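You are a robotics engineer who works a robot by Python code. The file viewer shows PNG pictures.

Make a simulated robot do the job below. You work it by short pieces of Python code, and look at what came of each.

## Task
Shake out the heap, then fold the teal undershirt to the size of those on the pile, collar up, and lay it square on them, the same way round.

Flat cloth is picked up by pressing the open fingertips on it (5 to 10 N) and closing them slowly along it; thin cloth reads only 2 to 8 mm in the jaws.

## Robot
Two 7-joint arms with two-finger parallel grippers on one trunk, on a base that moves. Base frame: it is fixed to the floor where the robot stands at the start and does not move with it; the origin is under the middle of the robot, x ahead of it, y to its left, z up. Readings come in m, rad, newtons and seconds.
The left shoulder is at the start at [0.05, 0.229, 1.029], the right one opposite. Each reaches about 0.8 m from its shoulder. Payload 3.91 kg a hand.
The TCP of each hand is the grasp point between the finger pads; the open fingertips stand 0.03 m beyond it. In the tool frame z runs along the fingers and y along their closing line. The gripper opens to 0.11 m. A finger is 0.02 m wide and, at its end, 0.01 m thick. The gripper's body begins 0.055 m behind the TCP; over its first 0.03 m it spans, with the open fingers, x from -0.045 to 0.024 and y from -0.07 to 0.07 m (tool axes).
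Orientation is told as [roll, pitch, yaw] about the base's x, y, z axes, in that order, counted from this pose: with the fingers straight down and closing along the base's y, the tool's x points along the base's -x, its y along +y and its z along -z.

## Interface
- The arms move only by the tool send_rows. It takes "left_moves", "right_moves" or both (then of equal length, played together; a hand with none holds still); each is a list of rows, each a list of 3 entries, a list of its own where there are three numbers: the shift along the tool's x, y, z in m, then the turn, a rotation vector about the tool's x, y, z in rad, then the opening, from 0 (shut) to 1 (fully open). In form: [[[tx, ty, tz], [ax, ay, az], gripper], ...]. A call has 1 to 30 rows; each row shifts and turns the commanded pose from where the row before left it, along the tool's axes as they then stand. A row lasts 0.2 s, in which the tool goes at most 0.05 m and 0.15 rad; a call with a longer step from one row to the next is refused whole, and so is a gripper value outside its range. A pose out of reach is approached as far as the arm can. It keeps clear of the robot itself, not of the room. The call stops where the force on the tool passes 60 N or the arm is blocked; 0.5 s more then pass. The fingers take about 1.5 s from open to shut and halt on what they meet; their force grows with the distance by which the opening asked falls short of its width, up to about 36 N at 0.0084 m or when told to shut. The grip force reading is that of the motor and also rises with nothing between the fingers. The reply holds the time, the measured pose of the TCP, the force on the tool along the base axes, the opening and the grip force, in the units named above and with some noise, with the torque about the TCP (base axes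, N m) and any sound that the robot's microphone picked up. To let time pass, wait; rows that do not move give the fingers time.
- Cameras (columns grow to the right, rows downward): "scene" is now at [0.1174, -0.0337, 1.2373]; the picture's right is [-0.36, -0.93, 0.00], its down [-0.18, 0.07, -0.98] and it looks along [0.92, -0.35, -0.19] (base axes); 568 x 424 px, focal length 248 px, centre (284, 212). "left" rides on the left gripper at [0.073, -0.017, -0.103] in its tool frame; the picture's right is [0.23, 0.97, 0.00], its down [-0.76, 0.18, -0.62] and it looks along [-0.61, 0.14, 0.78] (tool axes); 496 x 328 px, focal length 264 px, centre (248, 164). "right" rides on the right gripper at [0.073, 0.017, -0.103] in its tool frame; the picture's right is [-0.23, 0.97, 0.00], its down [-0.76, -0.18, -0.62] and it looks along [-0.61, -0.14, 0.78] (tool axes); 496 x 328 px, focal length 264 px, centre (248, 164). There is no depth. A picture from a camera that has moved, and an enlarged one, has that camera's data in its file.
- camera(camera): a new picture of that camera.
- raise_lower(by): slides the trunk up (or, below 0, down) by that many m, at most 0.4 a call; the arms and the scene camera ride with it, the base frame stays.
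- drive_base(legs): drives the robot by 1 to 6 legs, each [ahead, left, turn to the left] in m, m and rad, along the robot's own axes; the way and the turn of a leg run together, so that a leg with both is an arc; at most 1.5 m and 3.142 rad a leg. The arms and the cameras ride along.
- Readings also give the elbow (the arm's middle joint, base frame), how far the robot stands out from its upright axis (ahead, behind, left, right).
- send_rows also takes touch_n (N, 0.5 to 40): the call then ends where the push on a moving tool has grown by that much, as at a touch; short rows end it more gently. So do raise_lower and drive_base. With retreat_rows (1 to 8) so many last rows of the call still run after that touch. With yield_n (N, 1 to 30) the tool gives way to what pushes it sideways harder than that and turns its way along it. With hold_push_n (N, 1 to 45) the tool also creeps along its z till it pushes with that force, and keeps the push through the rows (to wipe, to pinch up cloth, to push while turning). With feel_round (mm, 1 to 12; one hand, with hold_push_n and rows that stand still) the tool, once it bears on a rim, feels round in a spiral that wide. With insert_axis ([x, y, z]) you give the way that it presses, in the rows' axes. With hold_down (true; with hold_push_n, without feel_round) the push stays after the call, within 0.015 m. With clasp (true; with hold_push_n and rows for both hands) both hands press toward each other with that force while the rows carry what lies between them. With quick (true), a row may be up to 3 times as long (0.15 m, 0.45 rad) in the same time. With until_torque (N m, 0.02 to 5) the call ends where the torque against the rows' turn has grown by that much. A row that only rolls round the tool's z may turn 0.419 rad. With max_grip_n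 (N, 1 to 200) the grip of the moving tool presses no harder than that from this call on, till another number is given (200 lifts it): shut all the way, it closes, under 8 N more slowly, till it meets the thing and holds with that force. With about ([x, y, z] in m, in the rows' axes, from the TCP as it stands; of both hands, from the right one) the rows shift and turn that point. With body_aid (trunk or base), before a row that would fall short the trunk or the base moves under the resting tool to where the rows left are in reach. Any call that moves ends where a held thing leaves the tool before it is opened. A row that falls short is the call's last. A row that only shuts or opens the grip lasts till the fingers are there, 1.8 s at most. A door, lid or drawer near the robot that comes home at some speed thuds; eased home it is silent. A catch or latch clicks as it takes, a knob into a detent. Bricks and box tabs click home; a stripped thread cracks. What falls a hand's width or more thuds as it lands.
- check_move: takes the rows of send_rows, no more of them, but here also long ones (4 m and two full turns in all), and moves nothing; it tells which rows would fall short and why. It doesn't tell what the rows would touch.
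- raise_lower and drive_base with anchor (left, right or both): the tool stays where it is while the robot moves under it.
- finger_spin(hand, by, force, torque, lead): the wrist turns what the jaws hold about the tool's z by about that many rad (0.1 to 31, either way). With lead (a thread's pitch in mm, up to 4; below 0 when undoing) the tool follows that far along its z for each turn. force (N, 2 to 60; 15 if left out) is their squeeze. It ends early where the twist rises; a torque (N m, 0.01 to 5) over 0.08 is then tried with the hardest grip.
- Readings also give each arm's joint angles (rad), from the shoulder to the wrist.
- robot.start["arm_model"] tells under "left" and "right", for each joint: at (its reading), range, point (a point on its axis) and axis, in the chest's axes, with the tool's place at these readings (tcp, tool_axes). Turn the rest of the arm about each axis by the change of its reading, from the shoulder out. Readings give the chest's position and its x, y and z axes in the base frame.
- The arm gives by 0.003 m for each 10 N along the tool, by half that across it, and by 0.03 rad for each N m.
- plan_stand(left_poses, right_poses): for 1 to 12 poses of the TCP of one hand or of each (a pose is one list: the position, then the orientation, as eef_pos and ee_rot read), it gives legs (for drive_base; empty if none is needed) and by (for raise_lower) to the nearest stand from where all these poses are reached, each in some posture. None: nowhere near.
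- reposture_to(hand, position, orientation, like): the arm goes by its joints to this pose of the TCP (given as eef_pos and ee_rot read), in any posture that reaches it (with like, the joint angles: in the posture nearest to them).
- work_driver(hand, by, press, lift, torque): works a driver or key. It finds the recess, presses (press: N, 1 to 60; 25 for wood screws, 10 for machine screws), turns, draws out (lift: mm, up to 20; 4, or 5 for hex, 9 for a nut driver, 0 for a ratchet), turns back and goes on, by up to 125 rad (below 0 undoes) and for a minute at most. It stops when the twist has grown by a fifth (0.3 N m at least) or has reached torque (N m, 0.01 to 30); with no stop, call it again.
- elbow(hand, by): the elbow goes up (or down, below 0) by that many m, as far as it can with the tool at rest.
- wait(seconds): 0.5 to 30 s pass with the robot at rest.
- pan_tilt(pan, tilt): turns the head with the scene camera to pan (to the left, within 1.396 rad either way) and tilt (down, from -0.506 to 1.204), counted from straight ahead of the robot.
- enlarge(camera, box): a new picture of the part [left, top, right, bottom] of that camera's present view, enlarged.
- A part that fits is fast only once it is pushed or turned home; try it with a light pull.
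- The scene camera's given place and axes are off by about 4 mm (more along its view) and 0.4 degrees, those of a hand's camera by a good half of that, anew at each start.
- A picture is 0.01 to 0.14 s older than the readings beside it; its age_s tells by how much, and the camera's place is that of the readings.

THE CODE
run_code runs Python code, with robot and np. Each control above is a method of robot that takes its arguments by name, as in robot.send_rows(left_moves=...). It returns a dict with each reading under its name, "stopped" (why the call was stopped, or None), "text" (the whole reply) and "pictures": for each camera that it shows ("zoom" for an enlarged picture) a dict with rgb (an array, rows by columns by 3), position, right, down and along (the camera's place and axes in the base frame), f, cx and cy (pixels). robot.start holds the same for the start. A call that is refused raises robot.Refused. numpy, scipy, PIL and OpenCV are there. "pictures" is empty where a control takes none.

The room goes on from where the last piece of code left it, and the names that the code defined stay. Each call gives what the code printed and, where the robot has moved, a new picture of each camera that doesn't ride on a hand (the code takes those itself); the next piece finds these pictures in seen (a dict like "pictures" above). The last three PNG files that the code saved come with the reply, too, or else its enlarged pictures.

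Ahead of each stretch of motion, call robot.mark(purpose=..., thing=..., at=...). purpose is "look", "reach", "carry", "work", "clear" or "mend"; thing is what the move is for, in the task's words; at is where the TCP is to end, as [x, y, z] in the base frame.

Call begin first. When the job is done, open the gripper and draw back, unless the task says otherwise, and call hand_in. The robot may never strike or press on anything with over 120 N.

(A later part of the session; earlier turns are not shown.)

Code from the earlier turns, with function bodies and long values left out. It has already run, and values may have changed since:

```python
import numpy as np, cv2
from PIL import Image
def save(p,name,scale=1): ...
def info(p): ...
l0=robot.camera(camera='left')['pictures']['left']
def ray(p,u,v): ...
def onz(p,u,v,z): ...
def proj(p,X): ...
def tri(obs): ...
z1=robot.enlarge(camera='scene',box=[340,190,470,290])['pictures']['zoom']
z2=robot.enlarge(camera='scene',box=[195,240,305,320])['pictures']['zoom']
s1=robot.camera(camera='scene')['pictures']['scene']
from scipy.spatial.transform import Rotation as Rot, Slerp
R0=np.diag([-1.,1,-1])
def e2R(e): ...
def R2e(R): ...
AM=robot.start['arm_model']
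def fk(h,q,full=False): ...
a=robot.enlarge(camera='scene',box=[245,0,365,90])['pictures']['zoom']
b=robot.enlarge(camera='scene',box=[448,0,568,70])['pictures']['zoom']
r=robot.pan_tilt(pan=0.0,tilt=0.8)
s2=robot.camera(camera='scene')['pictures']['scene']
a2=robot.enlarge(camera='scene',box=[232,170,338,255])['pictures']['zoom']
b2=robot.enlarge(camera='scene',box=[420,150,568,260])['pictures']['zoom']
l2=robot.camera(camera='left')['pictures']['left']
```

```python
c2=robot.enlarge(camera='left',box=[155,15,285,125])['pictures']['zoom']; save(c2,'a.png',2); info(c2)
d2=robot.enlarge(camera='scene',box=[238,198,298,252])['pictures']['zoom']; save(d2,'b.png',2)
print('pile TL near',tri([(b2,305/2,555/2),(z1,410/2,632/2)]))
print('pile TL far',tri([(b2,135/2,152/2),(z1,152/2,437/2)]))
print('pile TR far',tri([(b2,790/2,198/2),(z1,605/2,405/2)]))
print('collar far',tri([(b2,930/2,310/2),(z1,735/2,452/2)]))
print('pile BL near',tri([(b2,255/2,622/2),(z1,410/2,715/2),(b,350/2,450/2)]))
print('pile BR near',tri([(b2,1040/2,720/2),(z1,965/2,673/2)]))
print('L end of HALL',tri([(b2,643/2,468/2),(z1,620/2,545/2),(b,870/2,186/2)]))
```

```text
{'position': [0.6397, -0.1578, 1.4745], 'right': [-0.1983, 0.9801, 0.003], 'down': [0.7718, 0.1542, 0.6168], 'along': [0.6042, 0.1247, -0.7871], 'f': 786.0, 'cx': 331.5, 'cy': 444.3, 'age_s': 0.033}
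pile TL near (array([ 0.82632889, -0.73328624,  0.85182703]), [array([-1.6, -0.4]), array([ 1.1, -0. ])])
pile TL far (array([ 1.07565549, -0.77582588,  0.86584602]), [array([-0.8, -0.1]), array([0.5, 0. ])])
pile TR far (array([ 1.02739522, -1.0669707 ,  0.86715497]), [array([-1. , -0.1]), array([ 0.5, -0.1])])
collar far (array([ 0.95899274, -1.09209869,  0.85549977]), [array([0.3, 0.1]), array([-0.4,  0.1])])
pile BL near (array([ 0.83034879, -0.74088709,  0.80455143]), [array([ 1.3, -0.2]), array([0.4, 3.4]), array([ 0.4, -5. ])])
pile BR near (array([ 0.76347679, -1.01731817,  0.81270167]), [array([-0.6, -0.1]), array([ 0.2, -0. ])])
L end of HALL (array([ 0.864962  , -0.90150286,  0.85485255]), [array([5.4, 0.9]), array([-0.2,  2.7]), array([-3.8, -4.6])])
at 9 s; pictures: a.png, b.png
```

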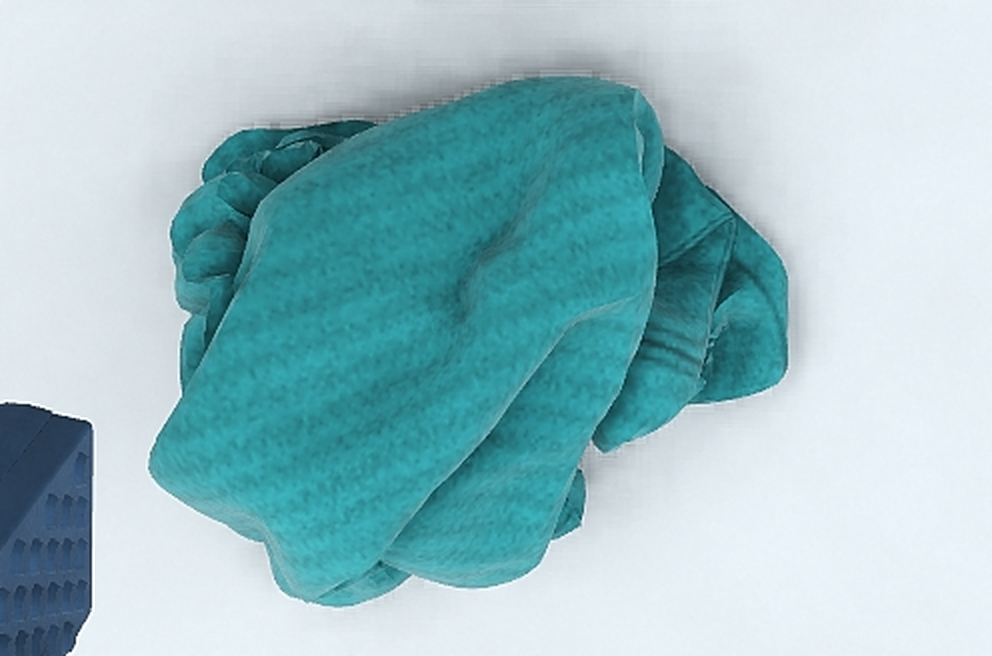

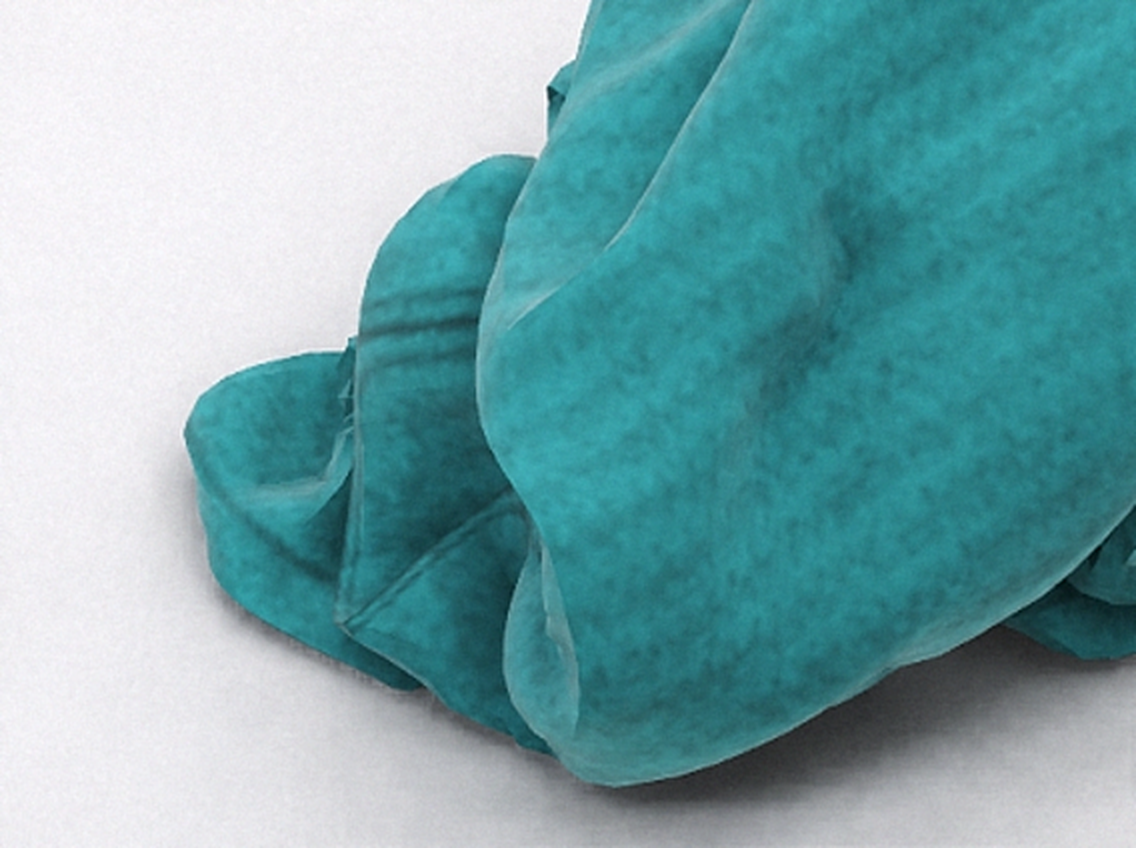

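```python
print('lobe tip',tri([(d2,187/2,425/2),(c2,786/2,378/2),(z2,131/2,640/2)]))
print('armpit',tri([(d2,345/2,625/2),(c2,735/2,220/2),(z2,265/2,706/2)]))
print('lobe near',onz(d2,215/2,585/2,0.81),onz(c2,786/2,270/2,0.81),onz(d2,400/2,688/2,0.805))
print('lobe far',tri([(d2,335/2,352/2),(c2,700/2,403/2),(z2,232/2,592/2)]))
print('top',tri([(a2,900/2,195/2),(c2,150/2,462/2),(z2,822/2,152/2)]))
ST={}
def upd(r):
    for k,v in r.items():
        if k not in('pictures','text'): ST[k]=v
    return r
upd(r)
def pose(h): return np.array(ST[h+'_eef_pos']),e2R(ST[h+'_ee_rot'])
def Rzy(z,y):
    z=np.array(z,float);z/=np.linalg.norm(z);y=np.array(y,float);y=y-z*(y@z);y/=np.linalg.norm(y)
    return np.column_stack([np.cross(y,z),y,z])
def Rzx(z,x):
    z=np.array(z,float);z/=np.linalg.norm(z);x=np.array(x,float);x=x-z*(x@z);x/=np.linalg.norm(x)
    return np.column_stack([x,np.cross(z,x),z])
def rv(v): return Rot.from_rotvec(v).as_matrix()
def ang(A,B): return np.linalg.norm(Rot.from_matrix(A.T@B).as_rotvec())
GR={'left':1.0,'right':1.0}
def torows(h,seq,start=None):
    P,R=start if start is not None else pose(h); rows=[]
    for p,Q,g in seq:
        rows.append([(R.T@(np.array(p)-P)).tolist(),Rot.from_matrix(R.T@Q).as_rotvec().tolist(),float(np.clip(g,0,1))]);P=np.array(p);R=Q
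    return rows
from scipy.interpolate import PchipInterpolator
def plan(wl=None,wr=None,v=0.045,w=0.135,smooth=True):
    # waypoints: (pos,R,grip[,v]); None entries keep the former value. Returns the pose lists per hand
    W={h:x for h,x in(('left',wl),('right',wr)) if x is not None}
    K={}
    for h,x in W.items():
        P,R=pose(h);k=[(P,R,GR[h],v)]
        for e in x:
            k.append((k[-1][0] if e[0] is None else np.array(e[0],float),k[-1][1] if e[1] is None else e[1],k[-1][2] if e[2] is None else e[2],e[3] if len(e)>3 else v))
        K[h]=k
    m=len(next(iter(K.values())))
    n=[max(1,int(np.ceil(max(max(np.linalg.norm(k[i+1][0]-k[i][0])/k[i+1][3],ang(k[i][1],k[i+1][1])/w) for k in K.values())-1e-6))) for i in range(m-1)]
    while True:
        T=np.r_[0,np.cumsum(n)];t=np.arange(1,T[-1]+1);out={};bad=set()
        for h,k in K.items():
            Ps=np.array([e[0] for e in k])
            p=PchipInterpolator(T,Ps)(t) if smooth and m>2 else np.column_stack([np.interp(t,T,Ps[:,j]) for j in range(3)])
            Q=Slerp(T,Rot.from_matrix([e[1] for e in k]))(t).as_matrix();g=np.interp(t,T,[e[2] for e in k])
            out[h]=list(zip(p,Q,g))
            d=np.linalg.norm(np.diff(np.vstack([Ps[0],p]),axis=0),axis=1)
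            for j in np.where(d>max(0.0495,v*1.09))[0]: bad.add(int(np.searchsorted(T,j+1)-1))
        if not bad: return out
        for i in bad: n[i]+=1
def check(pl):
    n=len(next(iter(pl.values())));idx=sorted(set(np.linspace(0,n-1,min(n,30)).round().astype(int)))
    r=robot.check_move(**{h+'_moves':torows(h,[s[i] for i in idx]) for h,s in pl.items()})
    print(n,'rows:',r['text']);return r
def brief(hs=('left','right')):
    for h in hs: print(h,np.round(ST[h+'_eef_pos'],3).tolist(),'z',pose(h)[1][:,2].round(2).tolist(),'y',pose(h)[1][:,1].round(2).tolist(),'F',ST[h+'_force'],'w',ST[h+'_gripper_width'],ST[h+'_gripper_force'],'q',np.round(ST[h+'_joint angles'],2).tolist(),'el',np.round(ST[h+'_elbow'],2).tolist())
    print('t',ST['clock'],'stop',ST['stopped'],'chest',ST['chest position'],'base',ST['robot x, y, heading'])
def run(pl,quiet=False,**kw):
    rows={h:torows(h,s) for h,s in pl.items()};n=len(next(iter(rows.values())))
    k=int(np.ceil(n/30));cuts=np.linspace(0,n,k+1).round().astype(int)
    for a,b in zip(cuts[:-1],cuts[1:]):
        r=upd(robot.send_rows(**{h+'_moves':x[a:b] for h,x in rows.items()},**kw))
        for h in rows: GR[h]=rows[h][b-1][2]
        extra=[l for l in r['text'].split('\n') if l.split(':')[0] not in robot.start]
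        if extra: print(extra)
        if r['stopped']: break
    for h,s in pl.items():
        P,R=pose(h);e=np.linalg.norm(P-s[-1][0])
        if e>0.004 or ang(R,s[-1][1])>0.03: print('OFF',h,(P-s[-1][0]).round(3),round(ang(R,s[-1][1]),3))
    if not quiet: brief(pl.keys())
    return r
def cam(c,name=None,scale=2):
    p=robot.camera(camera=c)['pictures'][c]
    if name: save(p,name,scale)
    return p
def zoom(c,box,name=None,scale=2):
    p=robot.enlarge(camera=c,box=[int(x) for x in box])['pictures']['zoom']
    if name: save(p,name,scale)
    return p
for sg in (1,-1):
    Rg=Rzy([0.15,-0.25,-1],[sg,0,0])
    pl=plan([([0.82,-0.03,0.98],Rg,0.9),([0.84,-0.075,0.84],Rg,0.9)]);check(pl)
```

```text
lobe tip (array([ 0.86444495, -0.06208213,  0.81841487]), [array([-6.5,  2.6]), array([-5.5, -0.9]), array([-3.8, -1.3])])
armpit (array([ 0.80649183, -0.09685044,  0.82295596]), [array([-9.1,  5.3]), array([-4.7,  0.6]), array([-0.5, -2.1])])
lobe near [ 0.83026846 -0.07205761  0.81      ] [ 0.82362289 -0.06698626  0.81      ] [ 0.80700772 -0.10961984  0.805     ]
lobe far (array([ 0.88238884, -0.09351376,  0.81862813]), [array([-1.4,  4.3]), array([-3.4, -0.1]), array([-4. , -1.8])])
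top (array([ 0.90279063, -0.29719014,  0.92826918]), [array([-4.1,  2.3]), array([-5.4, -0.4]), array([-2.1, -0.4])])
16 rows: left hand would fall short: row 7, 8, 9, 10, 11, 12, 15, 16 (row 7: joint 7 at its end (1 is at the shoulder); short by 0.035 m and 0.122 rad; another posture of the arm reaches the last pose; with body_aid the robot looks for a place from which the rows are in reach)
17 rows: every row is in reach
at 9 s; pictures: scene
```

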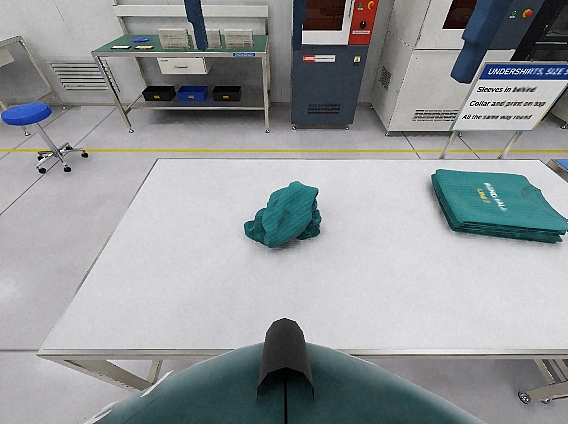

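```python
for x in (0.85,0.9,0.95,1.0,1.05,1.1):
    try:
        q=robot.plan_stand(left_poses=[[x,0.05,0.835,0,0,0]],right_poses=[[x,-0.4,0.835,0,0,0]])
        print(x,q['text'])
    except Exception as e: print(x,'ERR',e)
```

```text
0.85 legs: [[0.075, 0.0, 0.0]]
by: -0.2
0.9 legs: [[0.075, 0.0, 0.0]]
by: -0.2
0.95 legs: [[1.2, 0.0, 0.0]]
by: -0.2
1.0 legs: [[1.2, 0.0, 0.0]]
by: -0.2
1.05 legs: [[1.2, 0.0, 0.0]]
by: -0.1
1.1 legs: [[1.2, 0.0, 0.0]]
by: 0.0
at 9 s; pictures: scene
```

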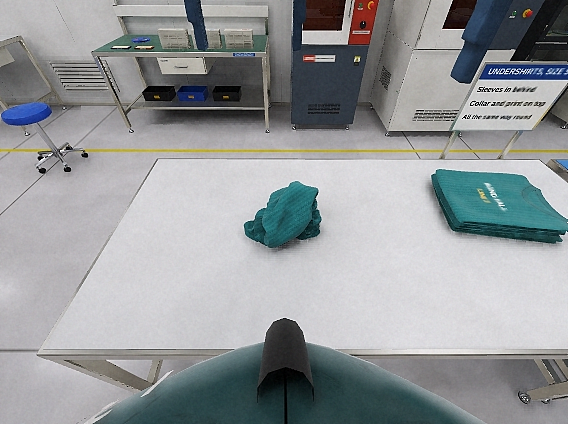

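```python
robot.mark(purpose='reach',thing='teal undershirt heap',at=[0.852,-0.076,0.835])
r=upd(robot.drive_base(legs=[[0.05,0,0]])); brief()
Rg=Rzy([0.0,-0.25,-1],[-1,0,0])
G=np.array([0.853,-0.072,0.833])
pl=plan([([0.82,-0.05,1.05],Rg,0.85),(G-Rg[:,2]*0.07,Rg,0.85)]);c=check(pl)
if 'every row' in c['text']:
    run(pl); l3=cam('left','l.png'); s3=cam('scene'); 
    im=l3['rgb'].copy()
    for X in ([0.853-0.047,-0.08,0.803],[0.853+0.047,-0.08,0.803],[0.853,-0.08,0.81]):
        u=proj(l3,X);cv2.circle(im,tuple(int(x) for x in u),2,(255,0,0),-1)
    Image.fromarray(im).resize((992,656),Image.LANCZOS).save('l.png')
```

```text
left [0.764, -0.144, 1.371] z [-0.01, 0.0, -1.0] y [0.03, 1.0, 0.0] F [-0.3, 0.0, 0.2] w 0.1101 0.1 q [2.44, 0.05, -2.19, 0.97, -0.58, 1.73, -2.43] el [0.54, 0.05, 1.5]
right [0.625, -0.408, 1.376] z [0.01, 0.01, -1.0] y [0.03, 1.0, 0.01] F [0.1, 0.1, -0.2] w 0.1101 0.0 q [2.73, 0.75, -2.11, 1.72, -0.75, 1.79, -2.3] el [0.41, -0.61, 1.48]
t 9.9 stop None chest [0.2745, -0.1741, 1.2687] base [0.2723, -0.1766, -0.034]
16 rows: every row is in reach
["left joints allow a turn about the tool's z of: [1.92, -4.189]"]
left [0.852, -0.055, 0.902] z [0.0, -0.25, -0.97] y [-1.0, 0.0, -0.0] F [-0.1, -0.2, -0.3] w 0.093 0.1 q [1.51, 0.32, -2.2, 0.99, -0.96, 0.87, -1.11] el [0.63, 0.13, 1.24]
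t 13.5 stop None chest [0.2736, -0.1742, 1.2699] base [0.2726, -0.1766, -0.034]
at 13 s; pictures: scene, l.png
```

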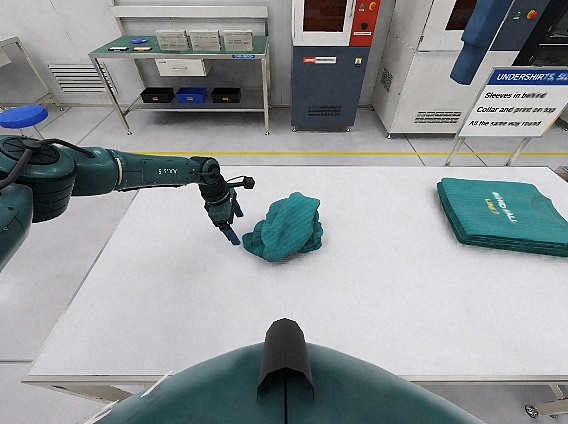

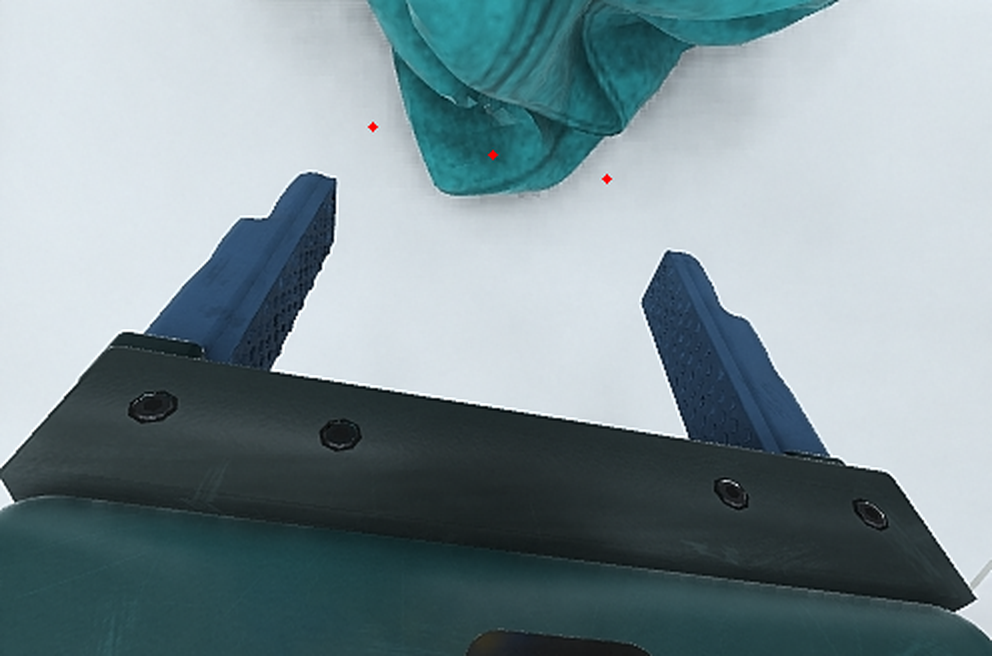

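```python
G=np.array([0.851,-0.073,0.833])
run(plan([(G-Rg[:,2]*0.02,Rg,0.85)],v=0.03),quiet=True)
run(plan([(G+Rg[:,2]*0.012,Rg,0.85)],v=0.004),touch_n=3)
P,R=pose('left'); print('tip z',(P+R[:,2]*0.03)[2]-0.01*abs(R[2,0]))
```

```text
["left joints allow a turn about the tool's z of: [1.92, -4.189]"]
["left joints allow a turn about the tool's z of: [1.745, -4.363]", "stopped in row 7 (left hand): the force on the tool changed by as much as was asked; the commanded pose now lies on the row's line, as far along as the tool got"]
OFF left [0.    0.004 0.012] 0.005
left [0.851, -0.072, 0.833] z [-0.0, -0.24, -0.97] y [-1.0, -0.0, 0.0] F [-0.1, 0.4, 0.7] w 0.093 0.1 q [1.32, 0.2, -2.17, 0.74, -0.96, 0.86, -1.19] el [0.63, 0.09, 1.18]
t 16.3 stop stopped in row 7 (left hand): the force on the tool changed by as much as was asked; the commanded pose now lies on the row's line, as far along as the tool got chest [0.2734, -0.1742, 1.2698] base [0.2725, -0.1766, -0.034]
tip z 0.8017754623746681
at 16 s; pictures: scene
```

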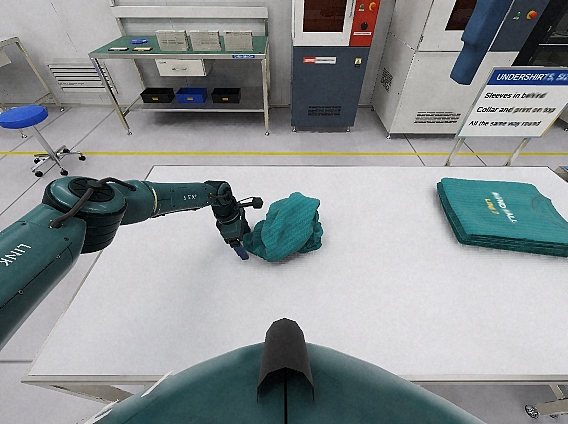

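```python
ZT=0.802
def close(hs,n=8,hold=None,to=0.0,tail=2):
    rows={h+'_moves':[[[0,0,0],[0,0,0],float(g)] for g in list(np.linspace(GR[h],to,n+1)[1:])+[to]*tail] for h in hs}
    kw={'hold_push_n':hold} if hold else {}
    r=upd(robot.send_rows(**rows,**kw))
    for h in hs: GR[h]=to
    extra=[l for l in r['text'].split('\n') if l.split(':')[0] not in robot.start]
    print(extra);brief(hs);return r
close(['left'])
l4=cam('left','l.png')
Rh=Rzx([0.45,-0.87,-0.15],[0,0,1])
pl=plan([([0.83,-0.09,1.05],Rg,0),([0.78,-0.14,1.68],Rh,0)]);c=check(pl)
```

```text
['left_mean force: [0.18, -0.01, 0.04]', 'right_mean force: [-0.02, -0.09, 0.14]', "left joints allow a turn about the tool's z of: [1.745, -4.363]"]
left [0.85, -0.073, 0.834] z [0.01, -0.24, -0.97] y [-1.0, -0.0, -0.0] F [0.2, 0.0, 0.1] w 0.0063 19.0 q [1.33, 0.2, -2.17, 0.76, -0.97, 0.84, -1.18] el [0.63, 0.09, 1.18]
t 24.6 stop None chest [0.2735, -0.1742, 1.2699] base [0.2725, -0.1766, -0.034]
20 rows: every row is in reach
at 25 s; pictures: scene, l.png
```

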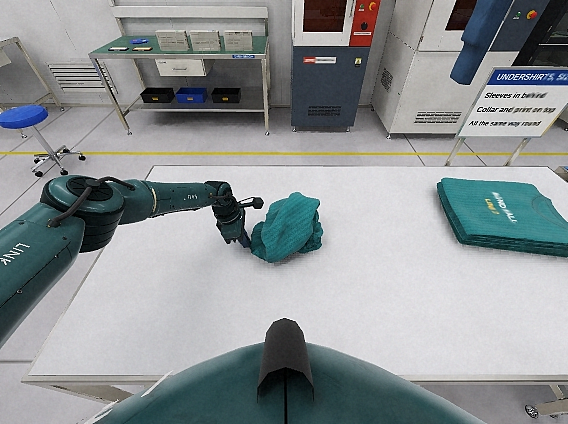

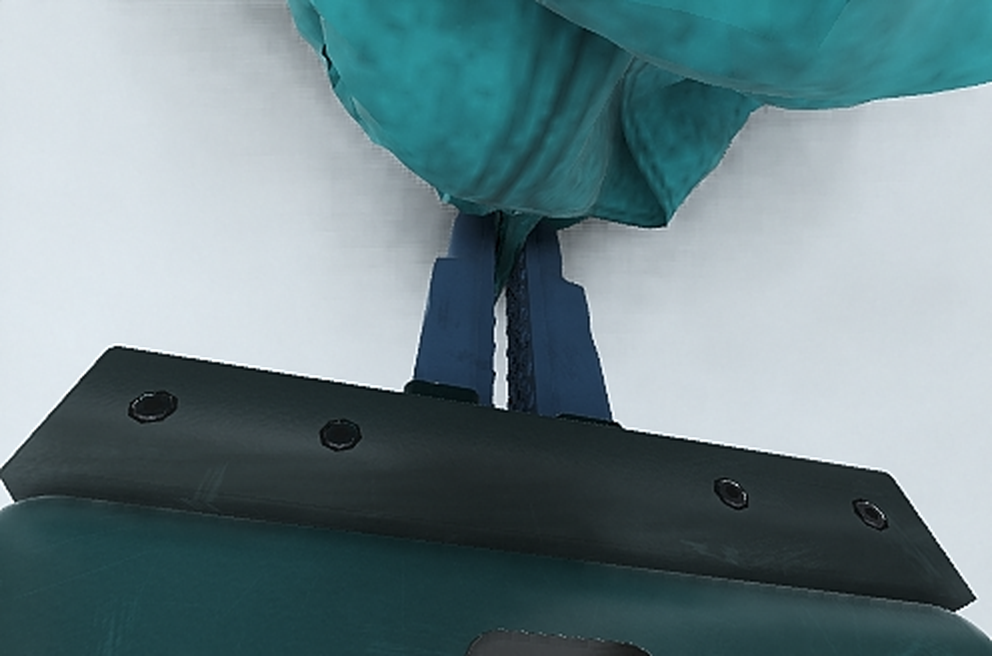

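```python
robot.mark(purpose='work',thing='teal undershirt: lift and shake out',at=[0.78,-0.14,1.68])
run(pl)
r=upd(robot.pan_tilt(pan=0.0,tilt=0.3))
s4=cam('scene','s.png'); l5=cam('left','l.png')
```

```text
["left joints allow a turn about the tool's z of: [2.793, -3.84]"]
left [0.783, -0.14, 1.68] z [0.45, -0.88, -0.16] y [-0.89, -0.46, 0.0] F [0.0, 0.1, -1.1] w 0.006 18.7 q [2.48, 0.39, -1.65, 0.84, -0.51, 0.98, -0.38] el [0.52, 0.15, 1.5]
t 29.1 stop None chest [0.2736, -0.1743, 1.2694] base [0.2725, -0.1767, -0.034]
at 31 s; pictures: scene, s.png, l.png
```

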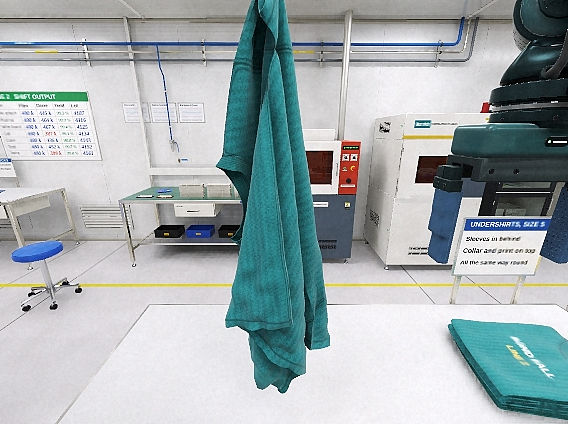

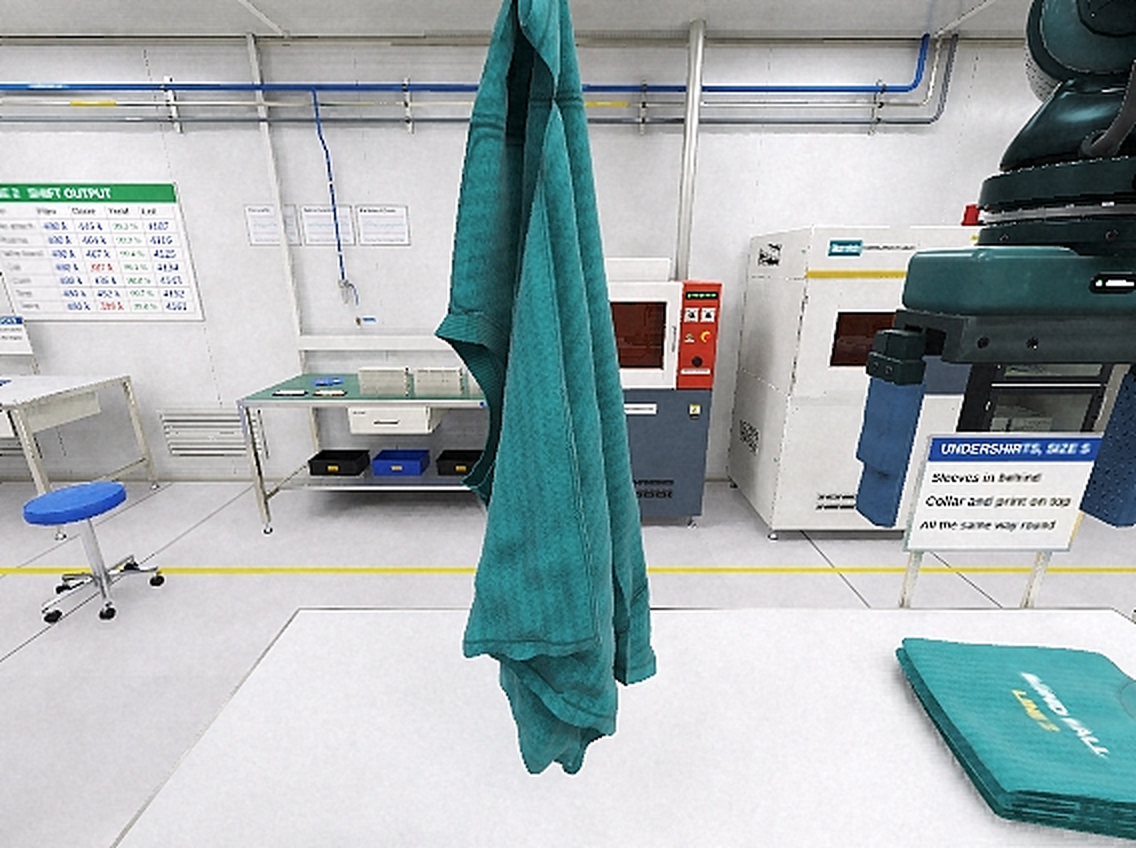

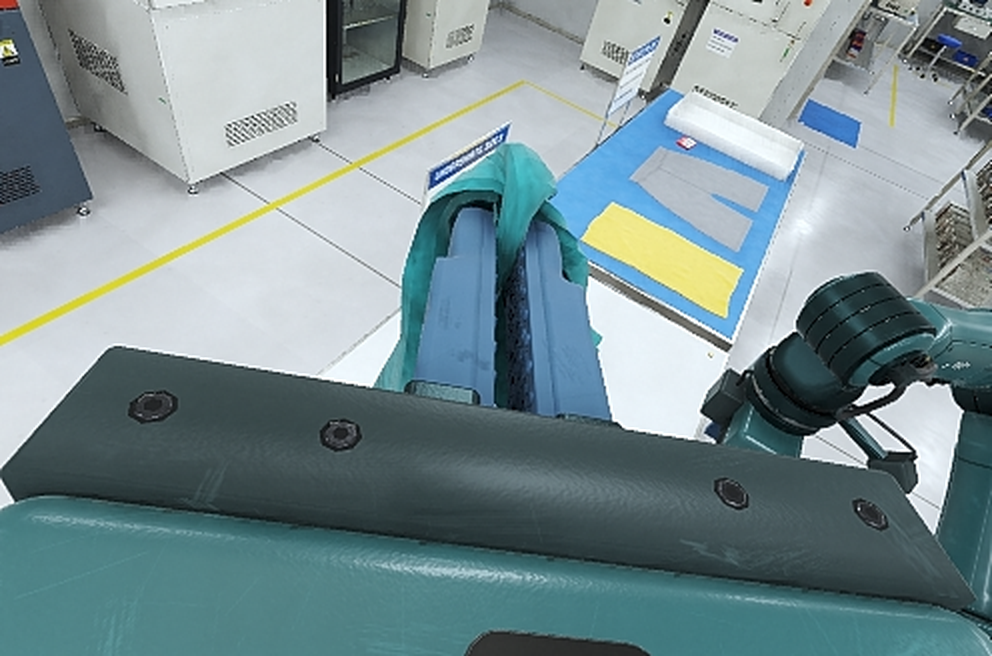

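```python
e1=zoom('scene',[180,0,360,135],'a.png'); e2=zoom('scene',[180,130,360,265],'b.png'); e3=zoom('scene',[180,262,360,397],'c.png')
info(s4)
```

```text
{'position': [0.3975, -0.1784, 1.4677], 'right': [-0.0343, -0.9994, 0.0], 'down': [-0.2945, 0.0101, -0.9556], 'along': [0.955, -0.0328, -0.2947], 'f': 248.4, 'cx': 284.0, 'cy': 212.0, 'age_s': 0.046}
at 32 s; pictures: a.png, b.png, c.png
```

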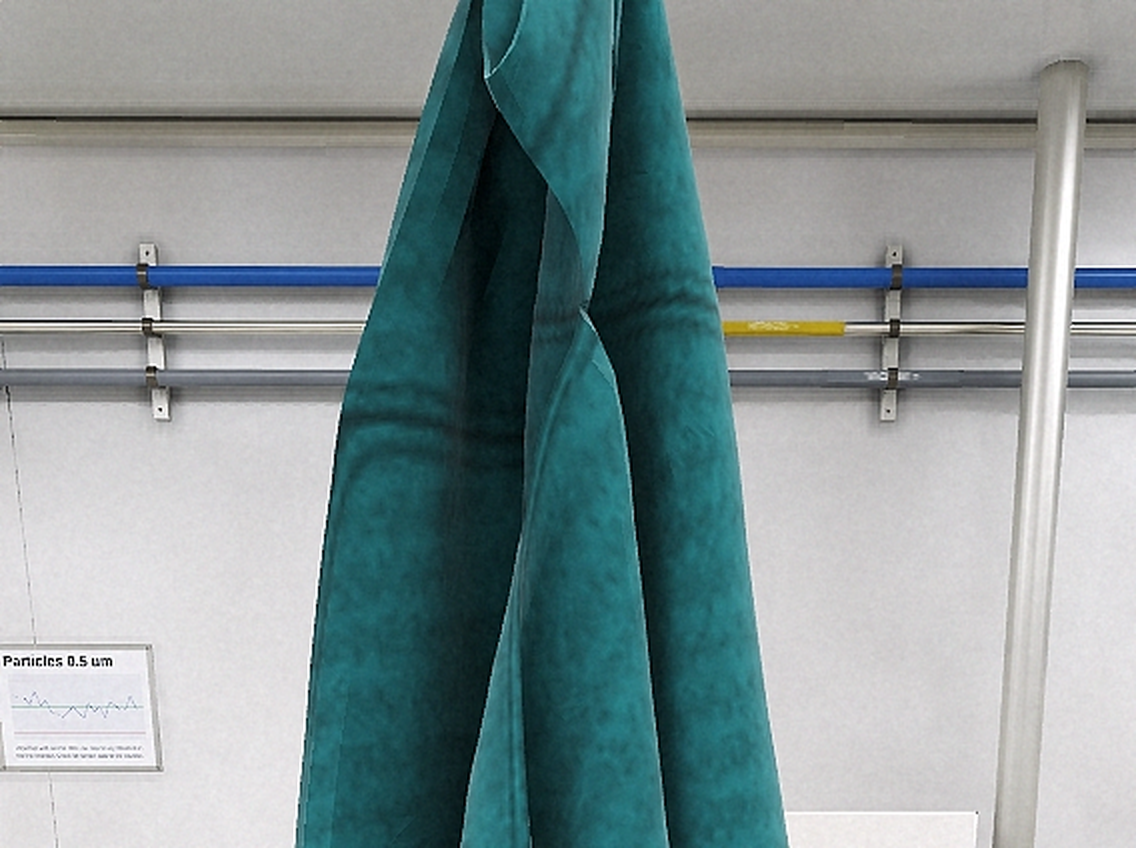

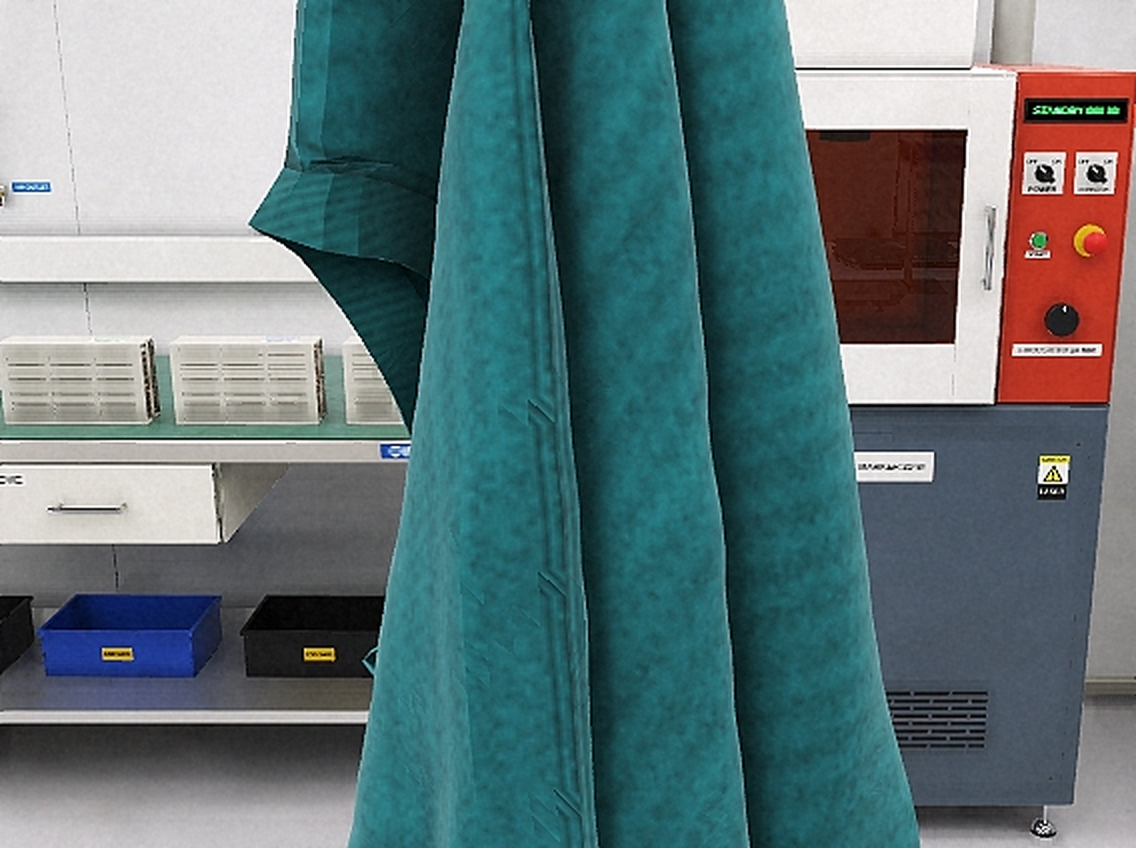

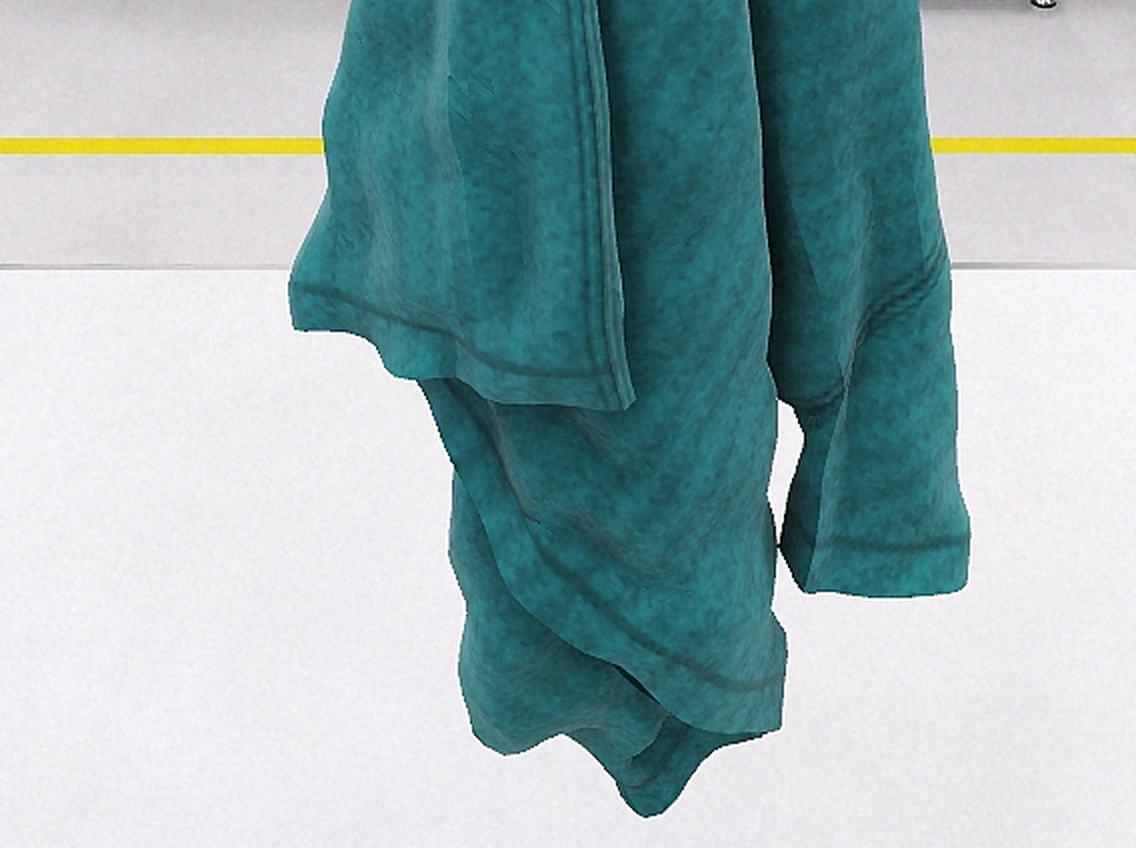

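```python
r4=cam('right','a.png'); s4=cam('scene')
r4z=zoom('right',[330,0,496,150],'b.png')
for x in (0.70,0.73,0.76,0.79):
    o,d=ray(e3,628/2,408/2);X=o+d*(x-o[0])/d[0];print(X.round(3),proj(r4,X).round(0)*2,proj(r4z,X).round(0)*2)
```

```text
[ 0.7   -0.182  1.196] [942. 124.] [882. 272.]
[ 0.73  -0.183  1.169] [898. 158.] [788. 348.]
[ 0.76  -0.183  1.142] [864. 186.] [714. 406.]
[ 0.79  -0.183  1.115] [838. 208.] [656. 454.]
at 32 s; pictures: a.png, b.png
```

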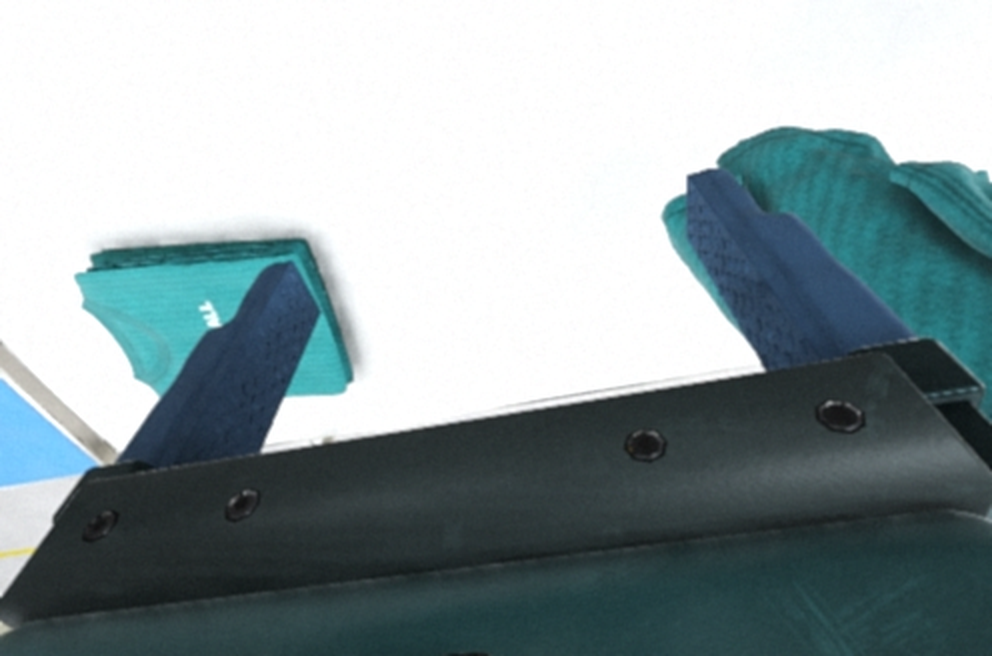

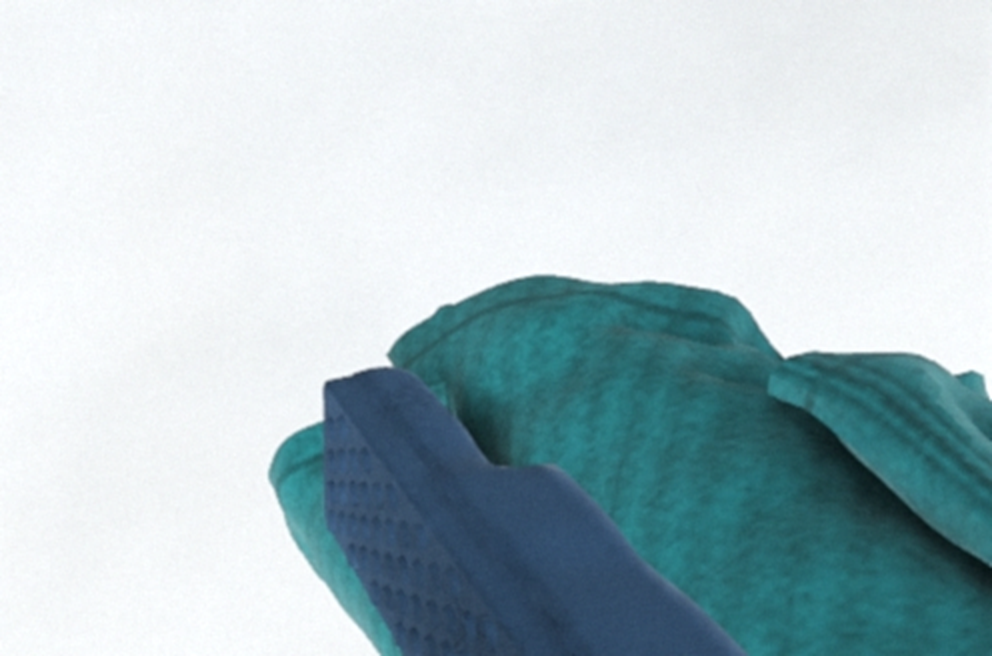

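```python
print(tri([(e3,628/2,408/2),(r4z,772/2,385/2)]))
Rr=Rzx([0.1,1,0.0],[0,0,1])
robot.mark(purpose='reach',thing='hem corner of the teal undershirt',at=[0.74,-0.185,1.18])
pl=plan(None,[([0.68,-0.38,1.25],Rzx([0.1,1,-0.7],[0,0,1]),0.7),([0.722,-0.29,1.18],Rr,0.5)]);c=check(pl)
if 'every row' in c['text']:
    run(pl); r5=cam('right','a.png'); s5=cam('scene'); e5=zoom('scene',[200,270,400,420],'b.png')
```

```text
(array([ 0.74309847, -0.18143924,  1.16030679]), [array([-2.4, -5. ]), array([-3.7, -3.4])])
19 rows: every row is in reach
["right joints allow a turn about the tool's z of: [5.411, -2.094]"]
right [0.722, -0.29, 1.18] z [0.1, 0.99, 0.0] y [0.99, -0.1, 0.0] F [-0.9, -0.8, 1.9] w 0.0549 0.0 q [1.57, 1.03, -1.85, 1.83, 0.24, 0.74, -1.99] el [0.48, -0.67, 1.26]
t 36.3 stop None chest [0.2738, -0.174, 1.2687] base [0.2726, -0.1766, -0.034]
at 37 s; pictures: scene, a.png, b.png
```

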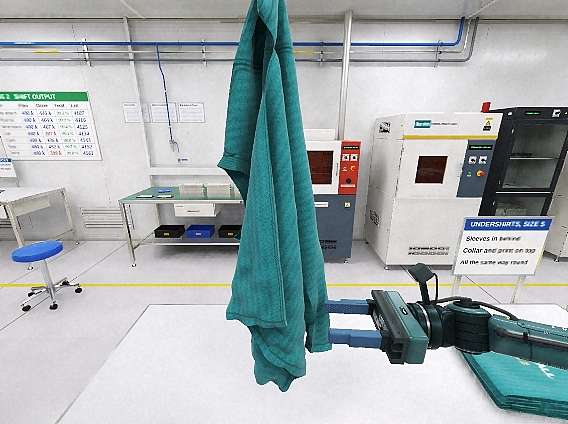

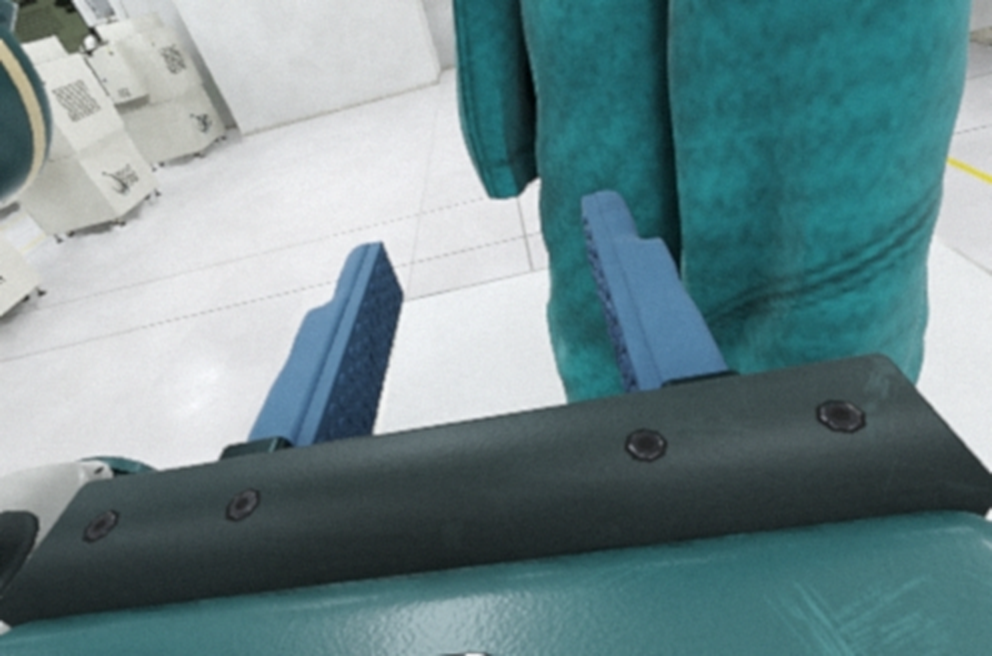

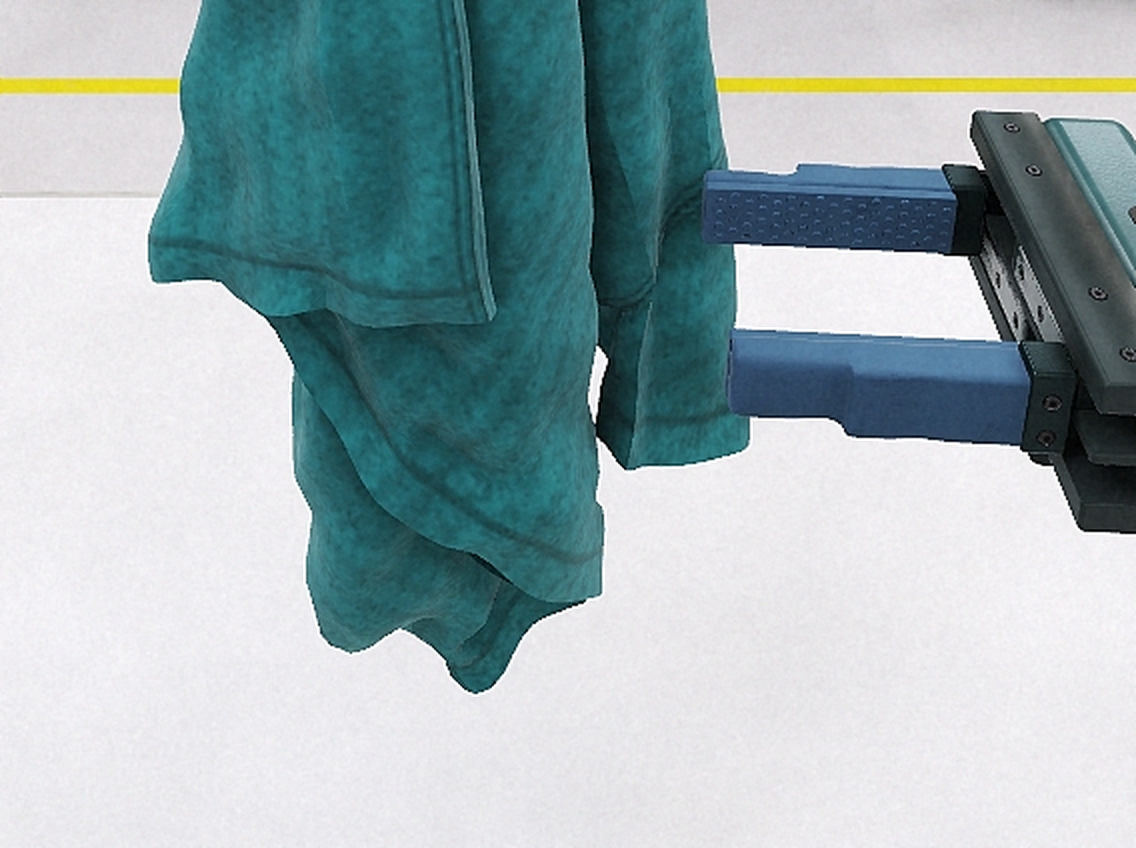

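```python
upd(robot.wait(seconds=2))
e5=zoom('scene',[200,270,400,420],'b.png'); r5=cam('right','a.png')
upd(robot.wait(seconds=0.5))
e6=zoom('scene',[200,270,400,420]); r6=cam('right')
def mask(p):
    a=p['rgb'].astype(int); return ((a[...,1]-a[...,0])>28)&((a[...,2]-a[...,1])<22)
print((mask(e5)^mask(e6)).sum(),(mask(r5)^mask(r6)).sum())
```

```text
815 557
at 40 s; pictures: scene, b.png, a.png
```

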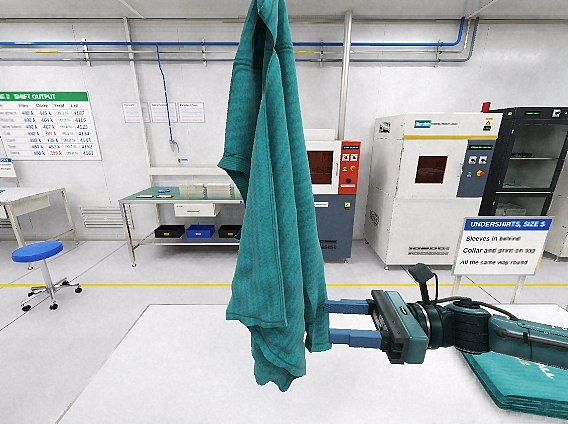

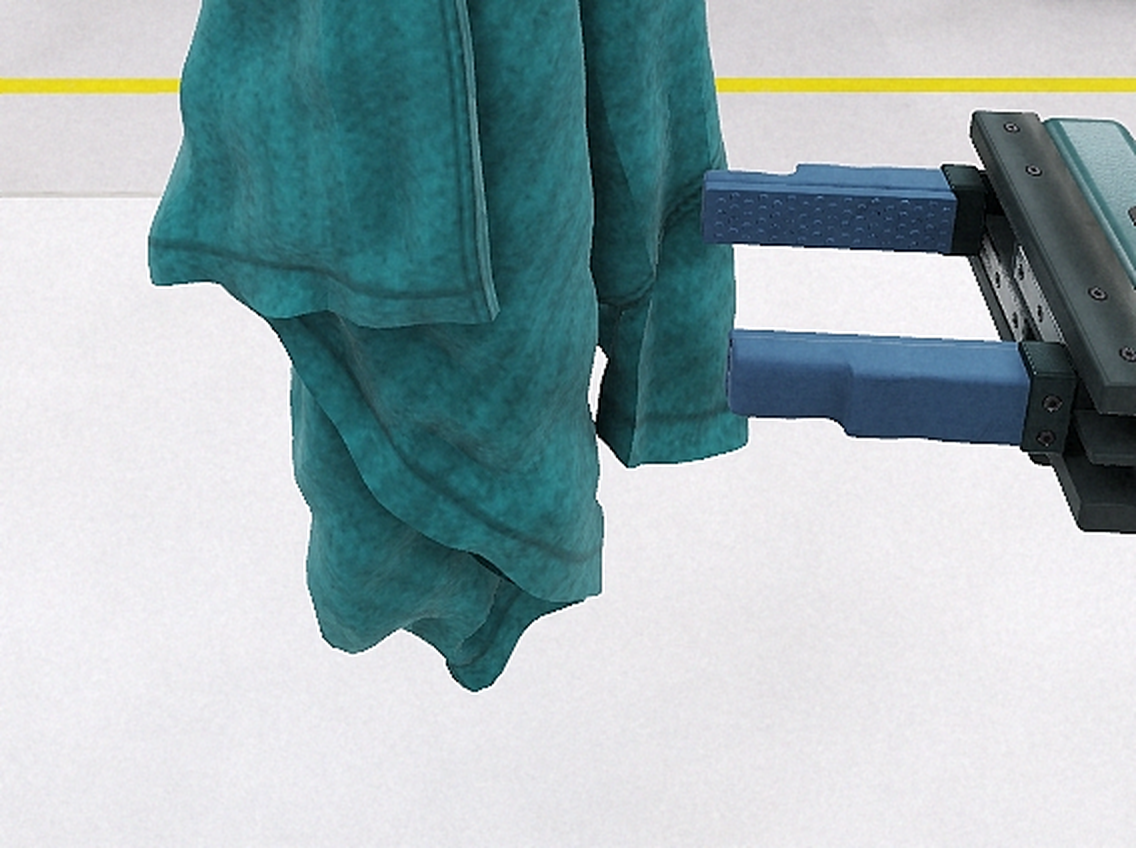

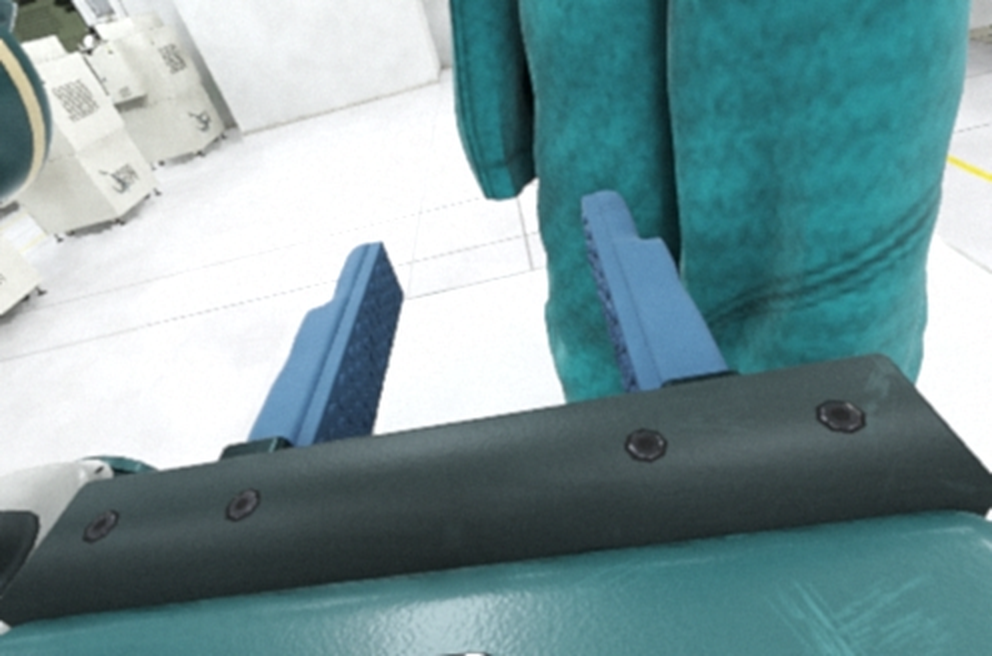

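```python
C,res=tri([(e5,495/2,318/2),(r5,490/2,197/2)]);print(C,res)
print('tip check',tri([(e5,704/2,172/2),(r5,584/2,196/2)]), pose('right')[0]+pose('right')[1]@[0.01,0.0275,0.03])
Rr=Rzx([0.2,1,0.0],[0,0,1])
T=C+[-0.002,-0.002,0.02]
pl=plan(None,[(T-Rr[:,2]*0.055,Rr,0.36),(T,Rr,0.36,0.02)],v=0.03)
if np.linalg.norm(C-[0.74,-0.19,1.165])<0.03:
    run(pl); r6=cam('right','a.png'); e6=zoom('scene',[200,270,400,420],'b.png')
```

```text
[ 0.72703492 -0.1955712   1.1684385 ] [array([1.5, 4.5]), array([ 1.4, -2.9])]
tip check (array([ 0.7541287 , -0.26077421,  1.19276192]), [array([2.9, 8.6]), array([ 4.3, -9. ])]) [ 0.75242752 -0.26379929  1.19016864]
["right joints allow a turn about the tool's z of: [5.76, -2.094]"]
right [0.725, -0.197, 1.188] z [0.19, 0.98, 0.0] y [0.98, -0.19, -0.0] F [-0.7, -0.4, 2.5] w 0.0399 0.1 q [1.47, 0.84, -1.72, 1.92, 0.37, 0.36, -2.11] el [0.53, -0.63, 1.25]
t 41.2 stop None chest [0.2736, -0.174, 1.2708] base [0.2725, -0.1766, -0.034]
at 42 s; pictures: scene, a.png, b.png
```

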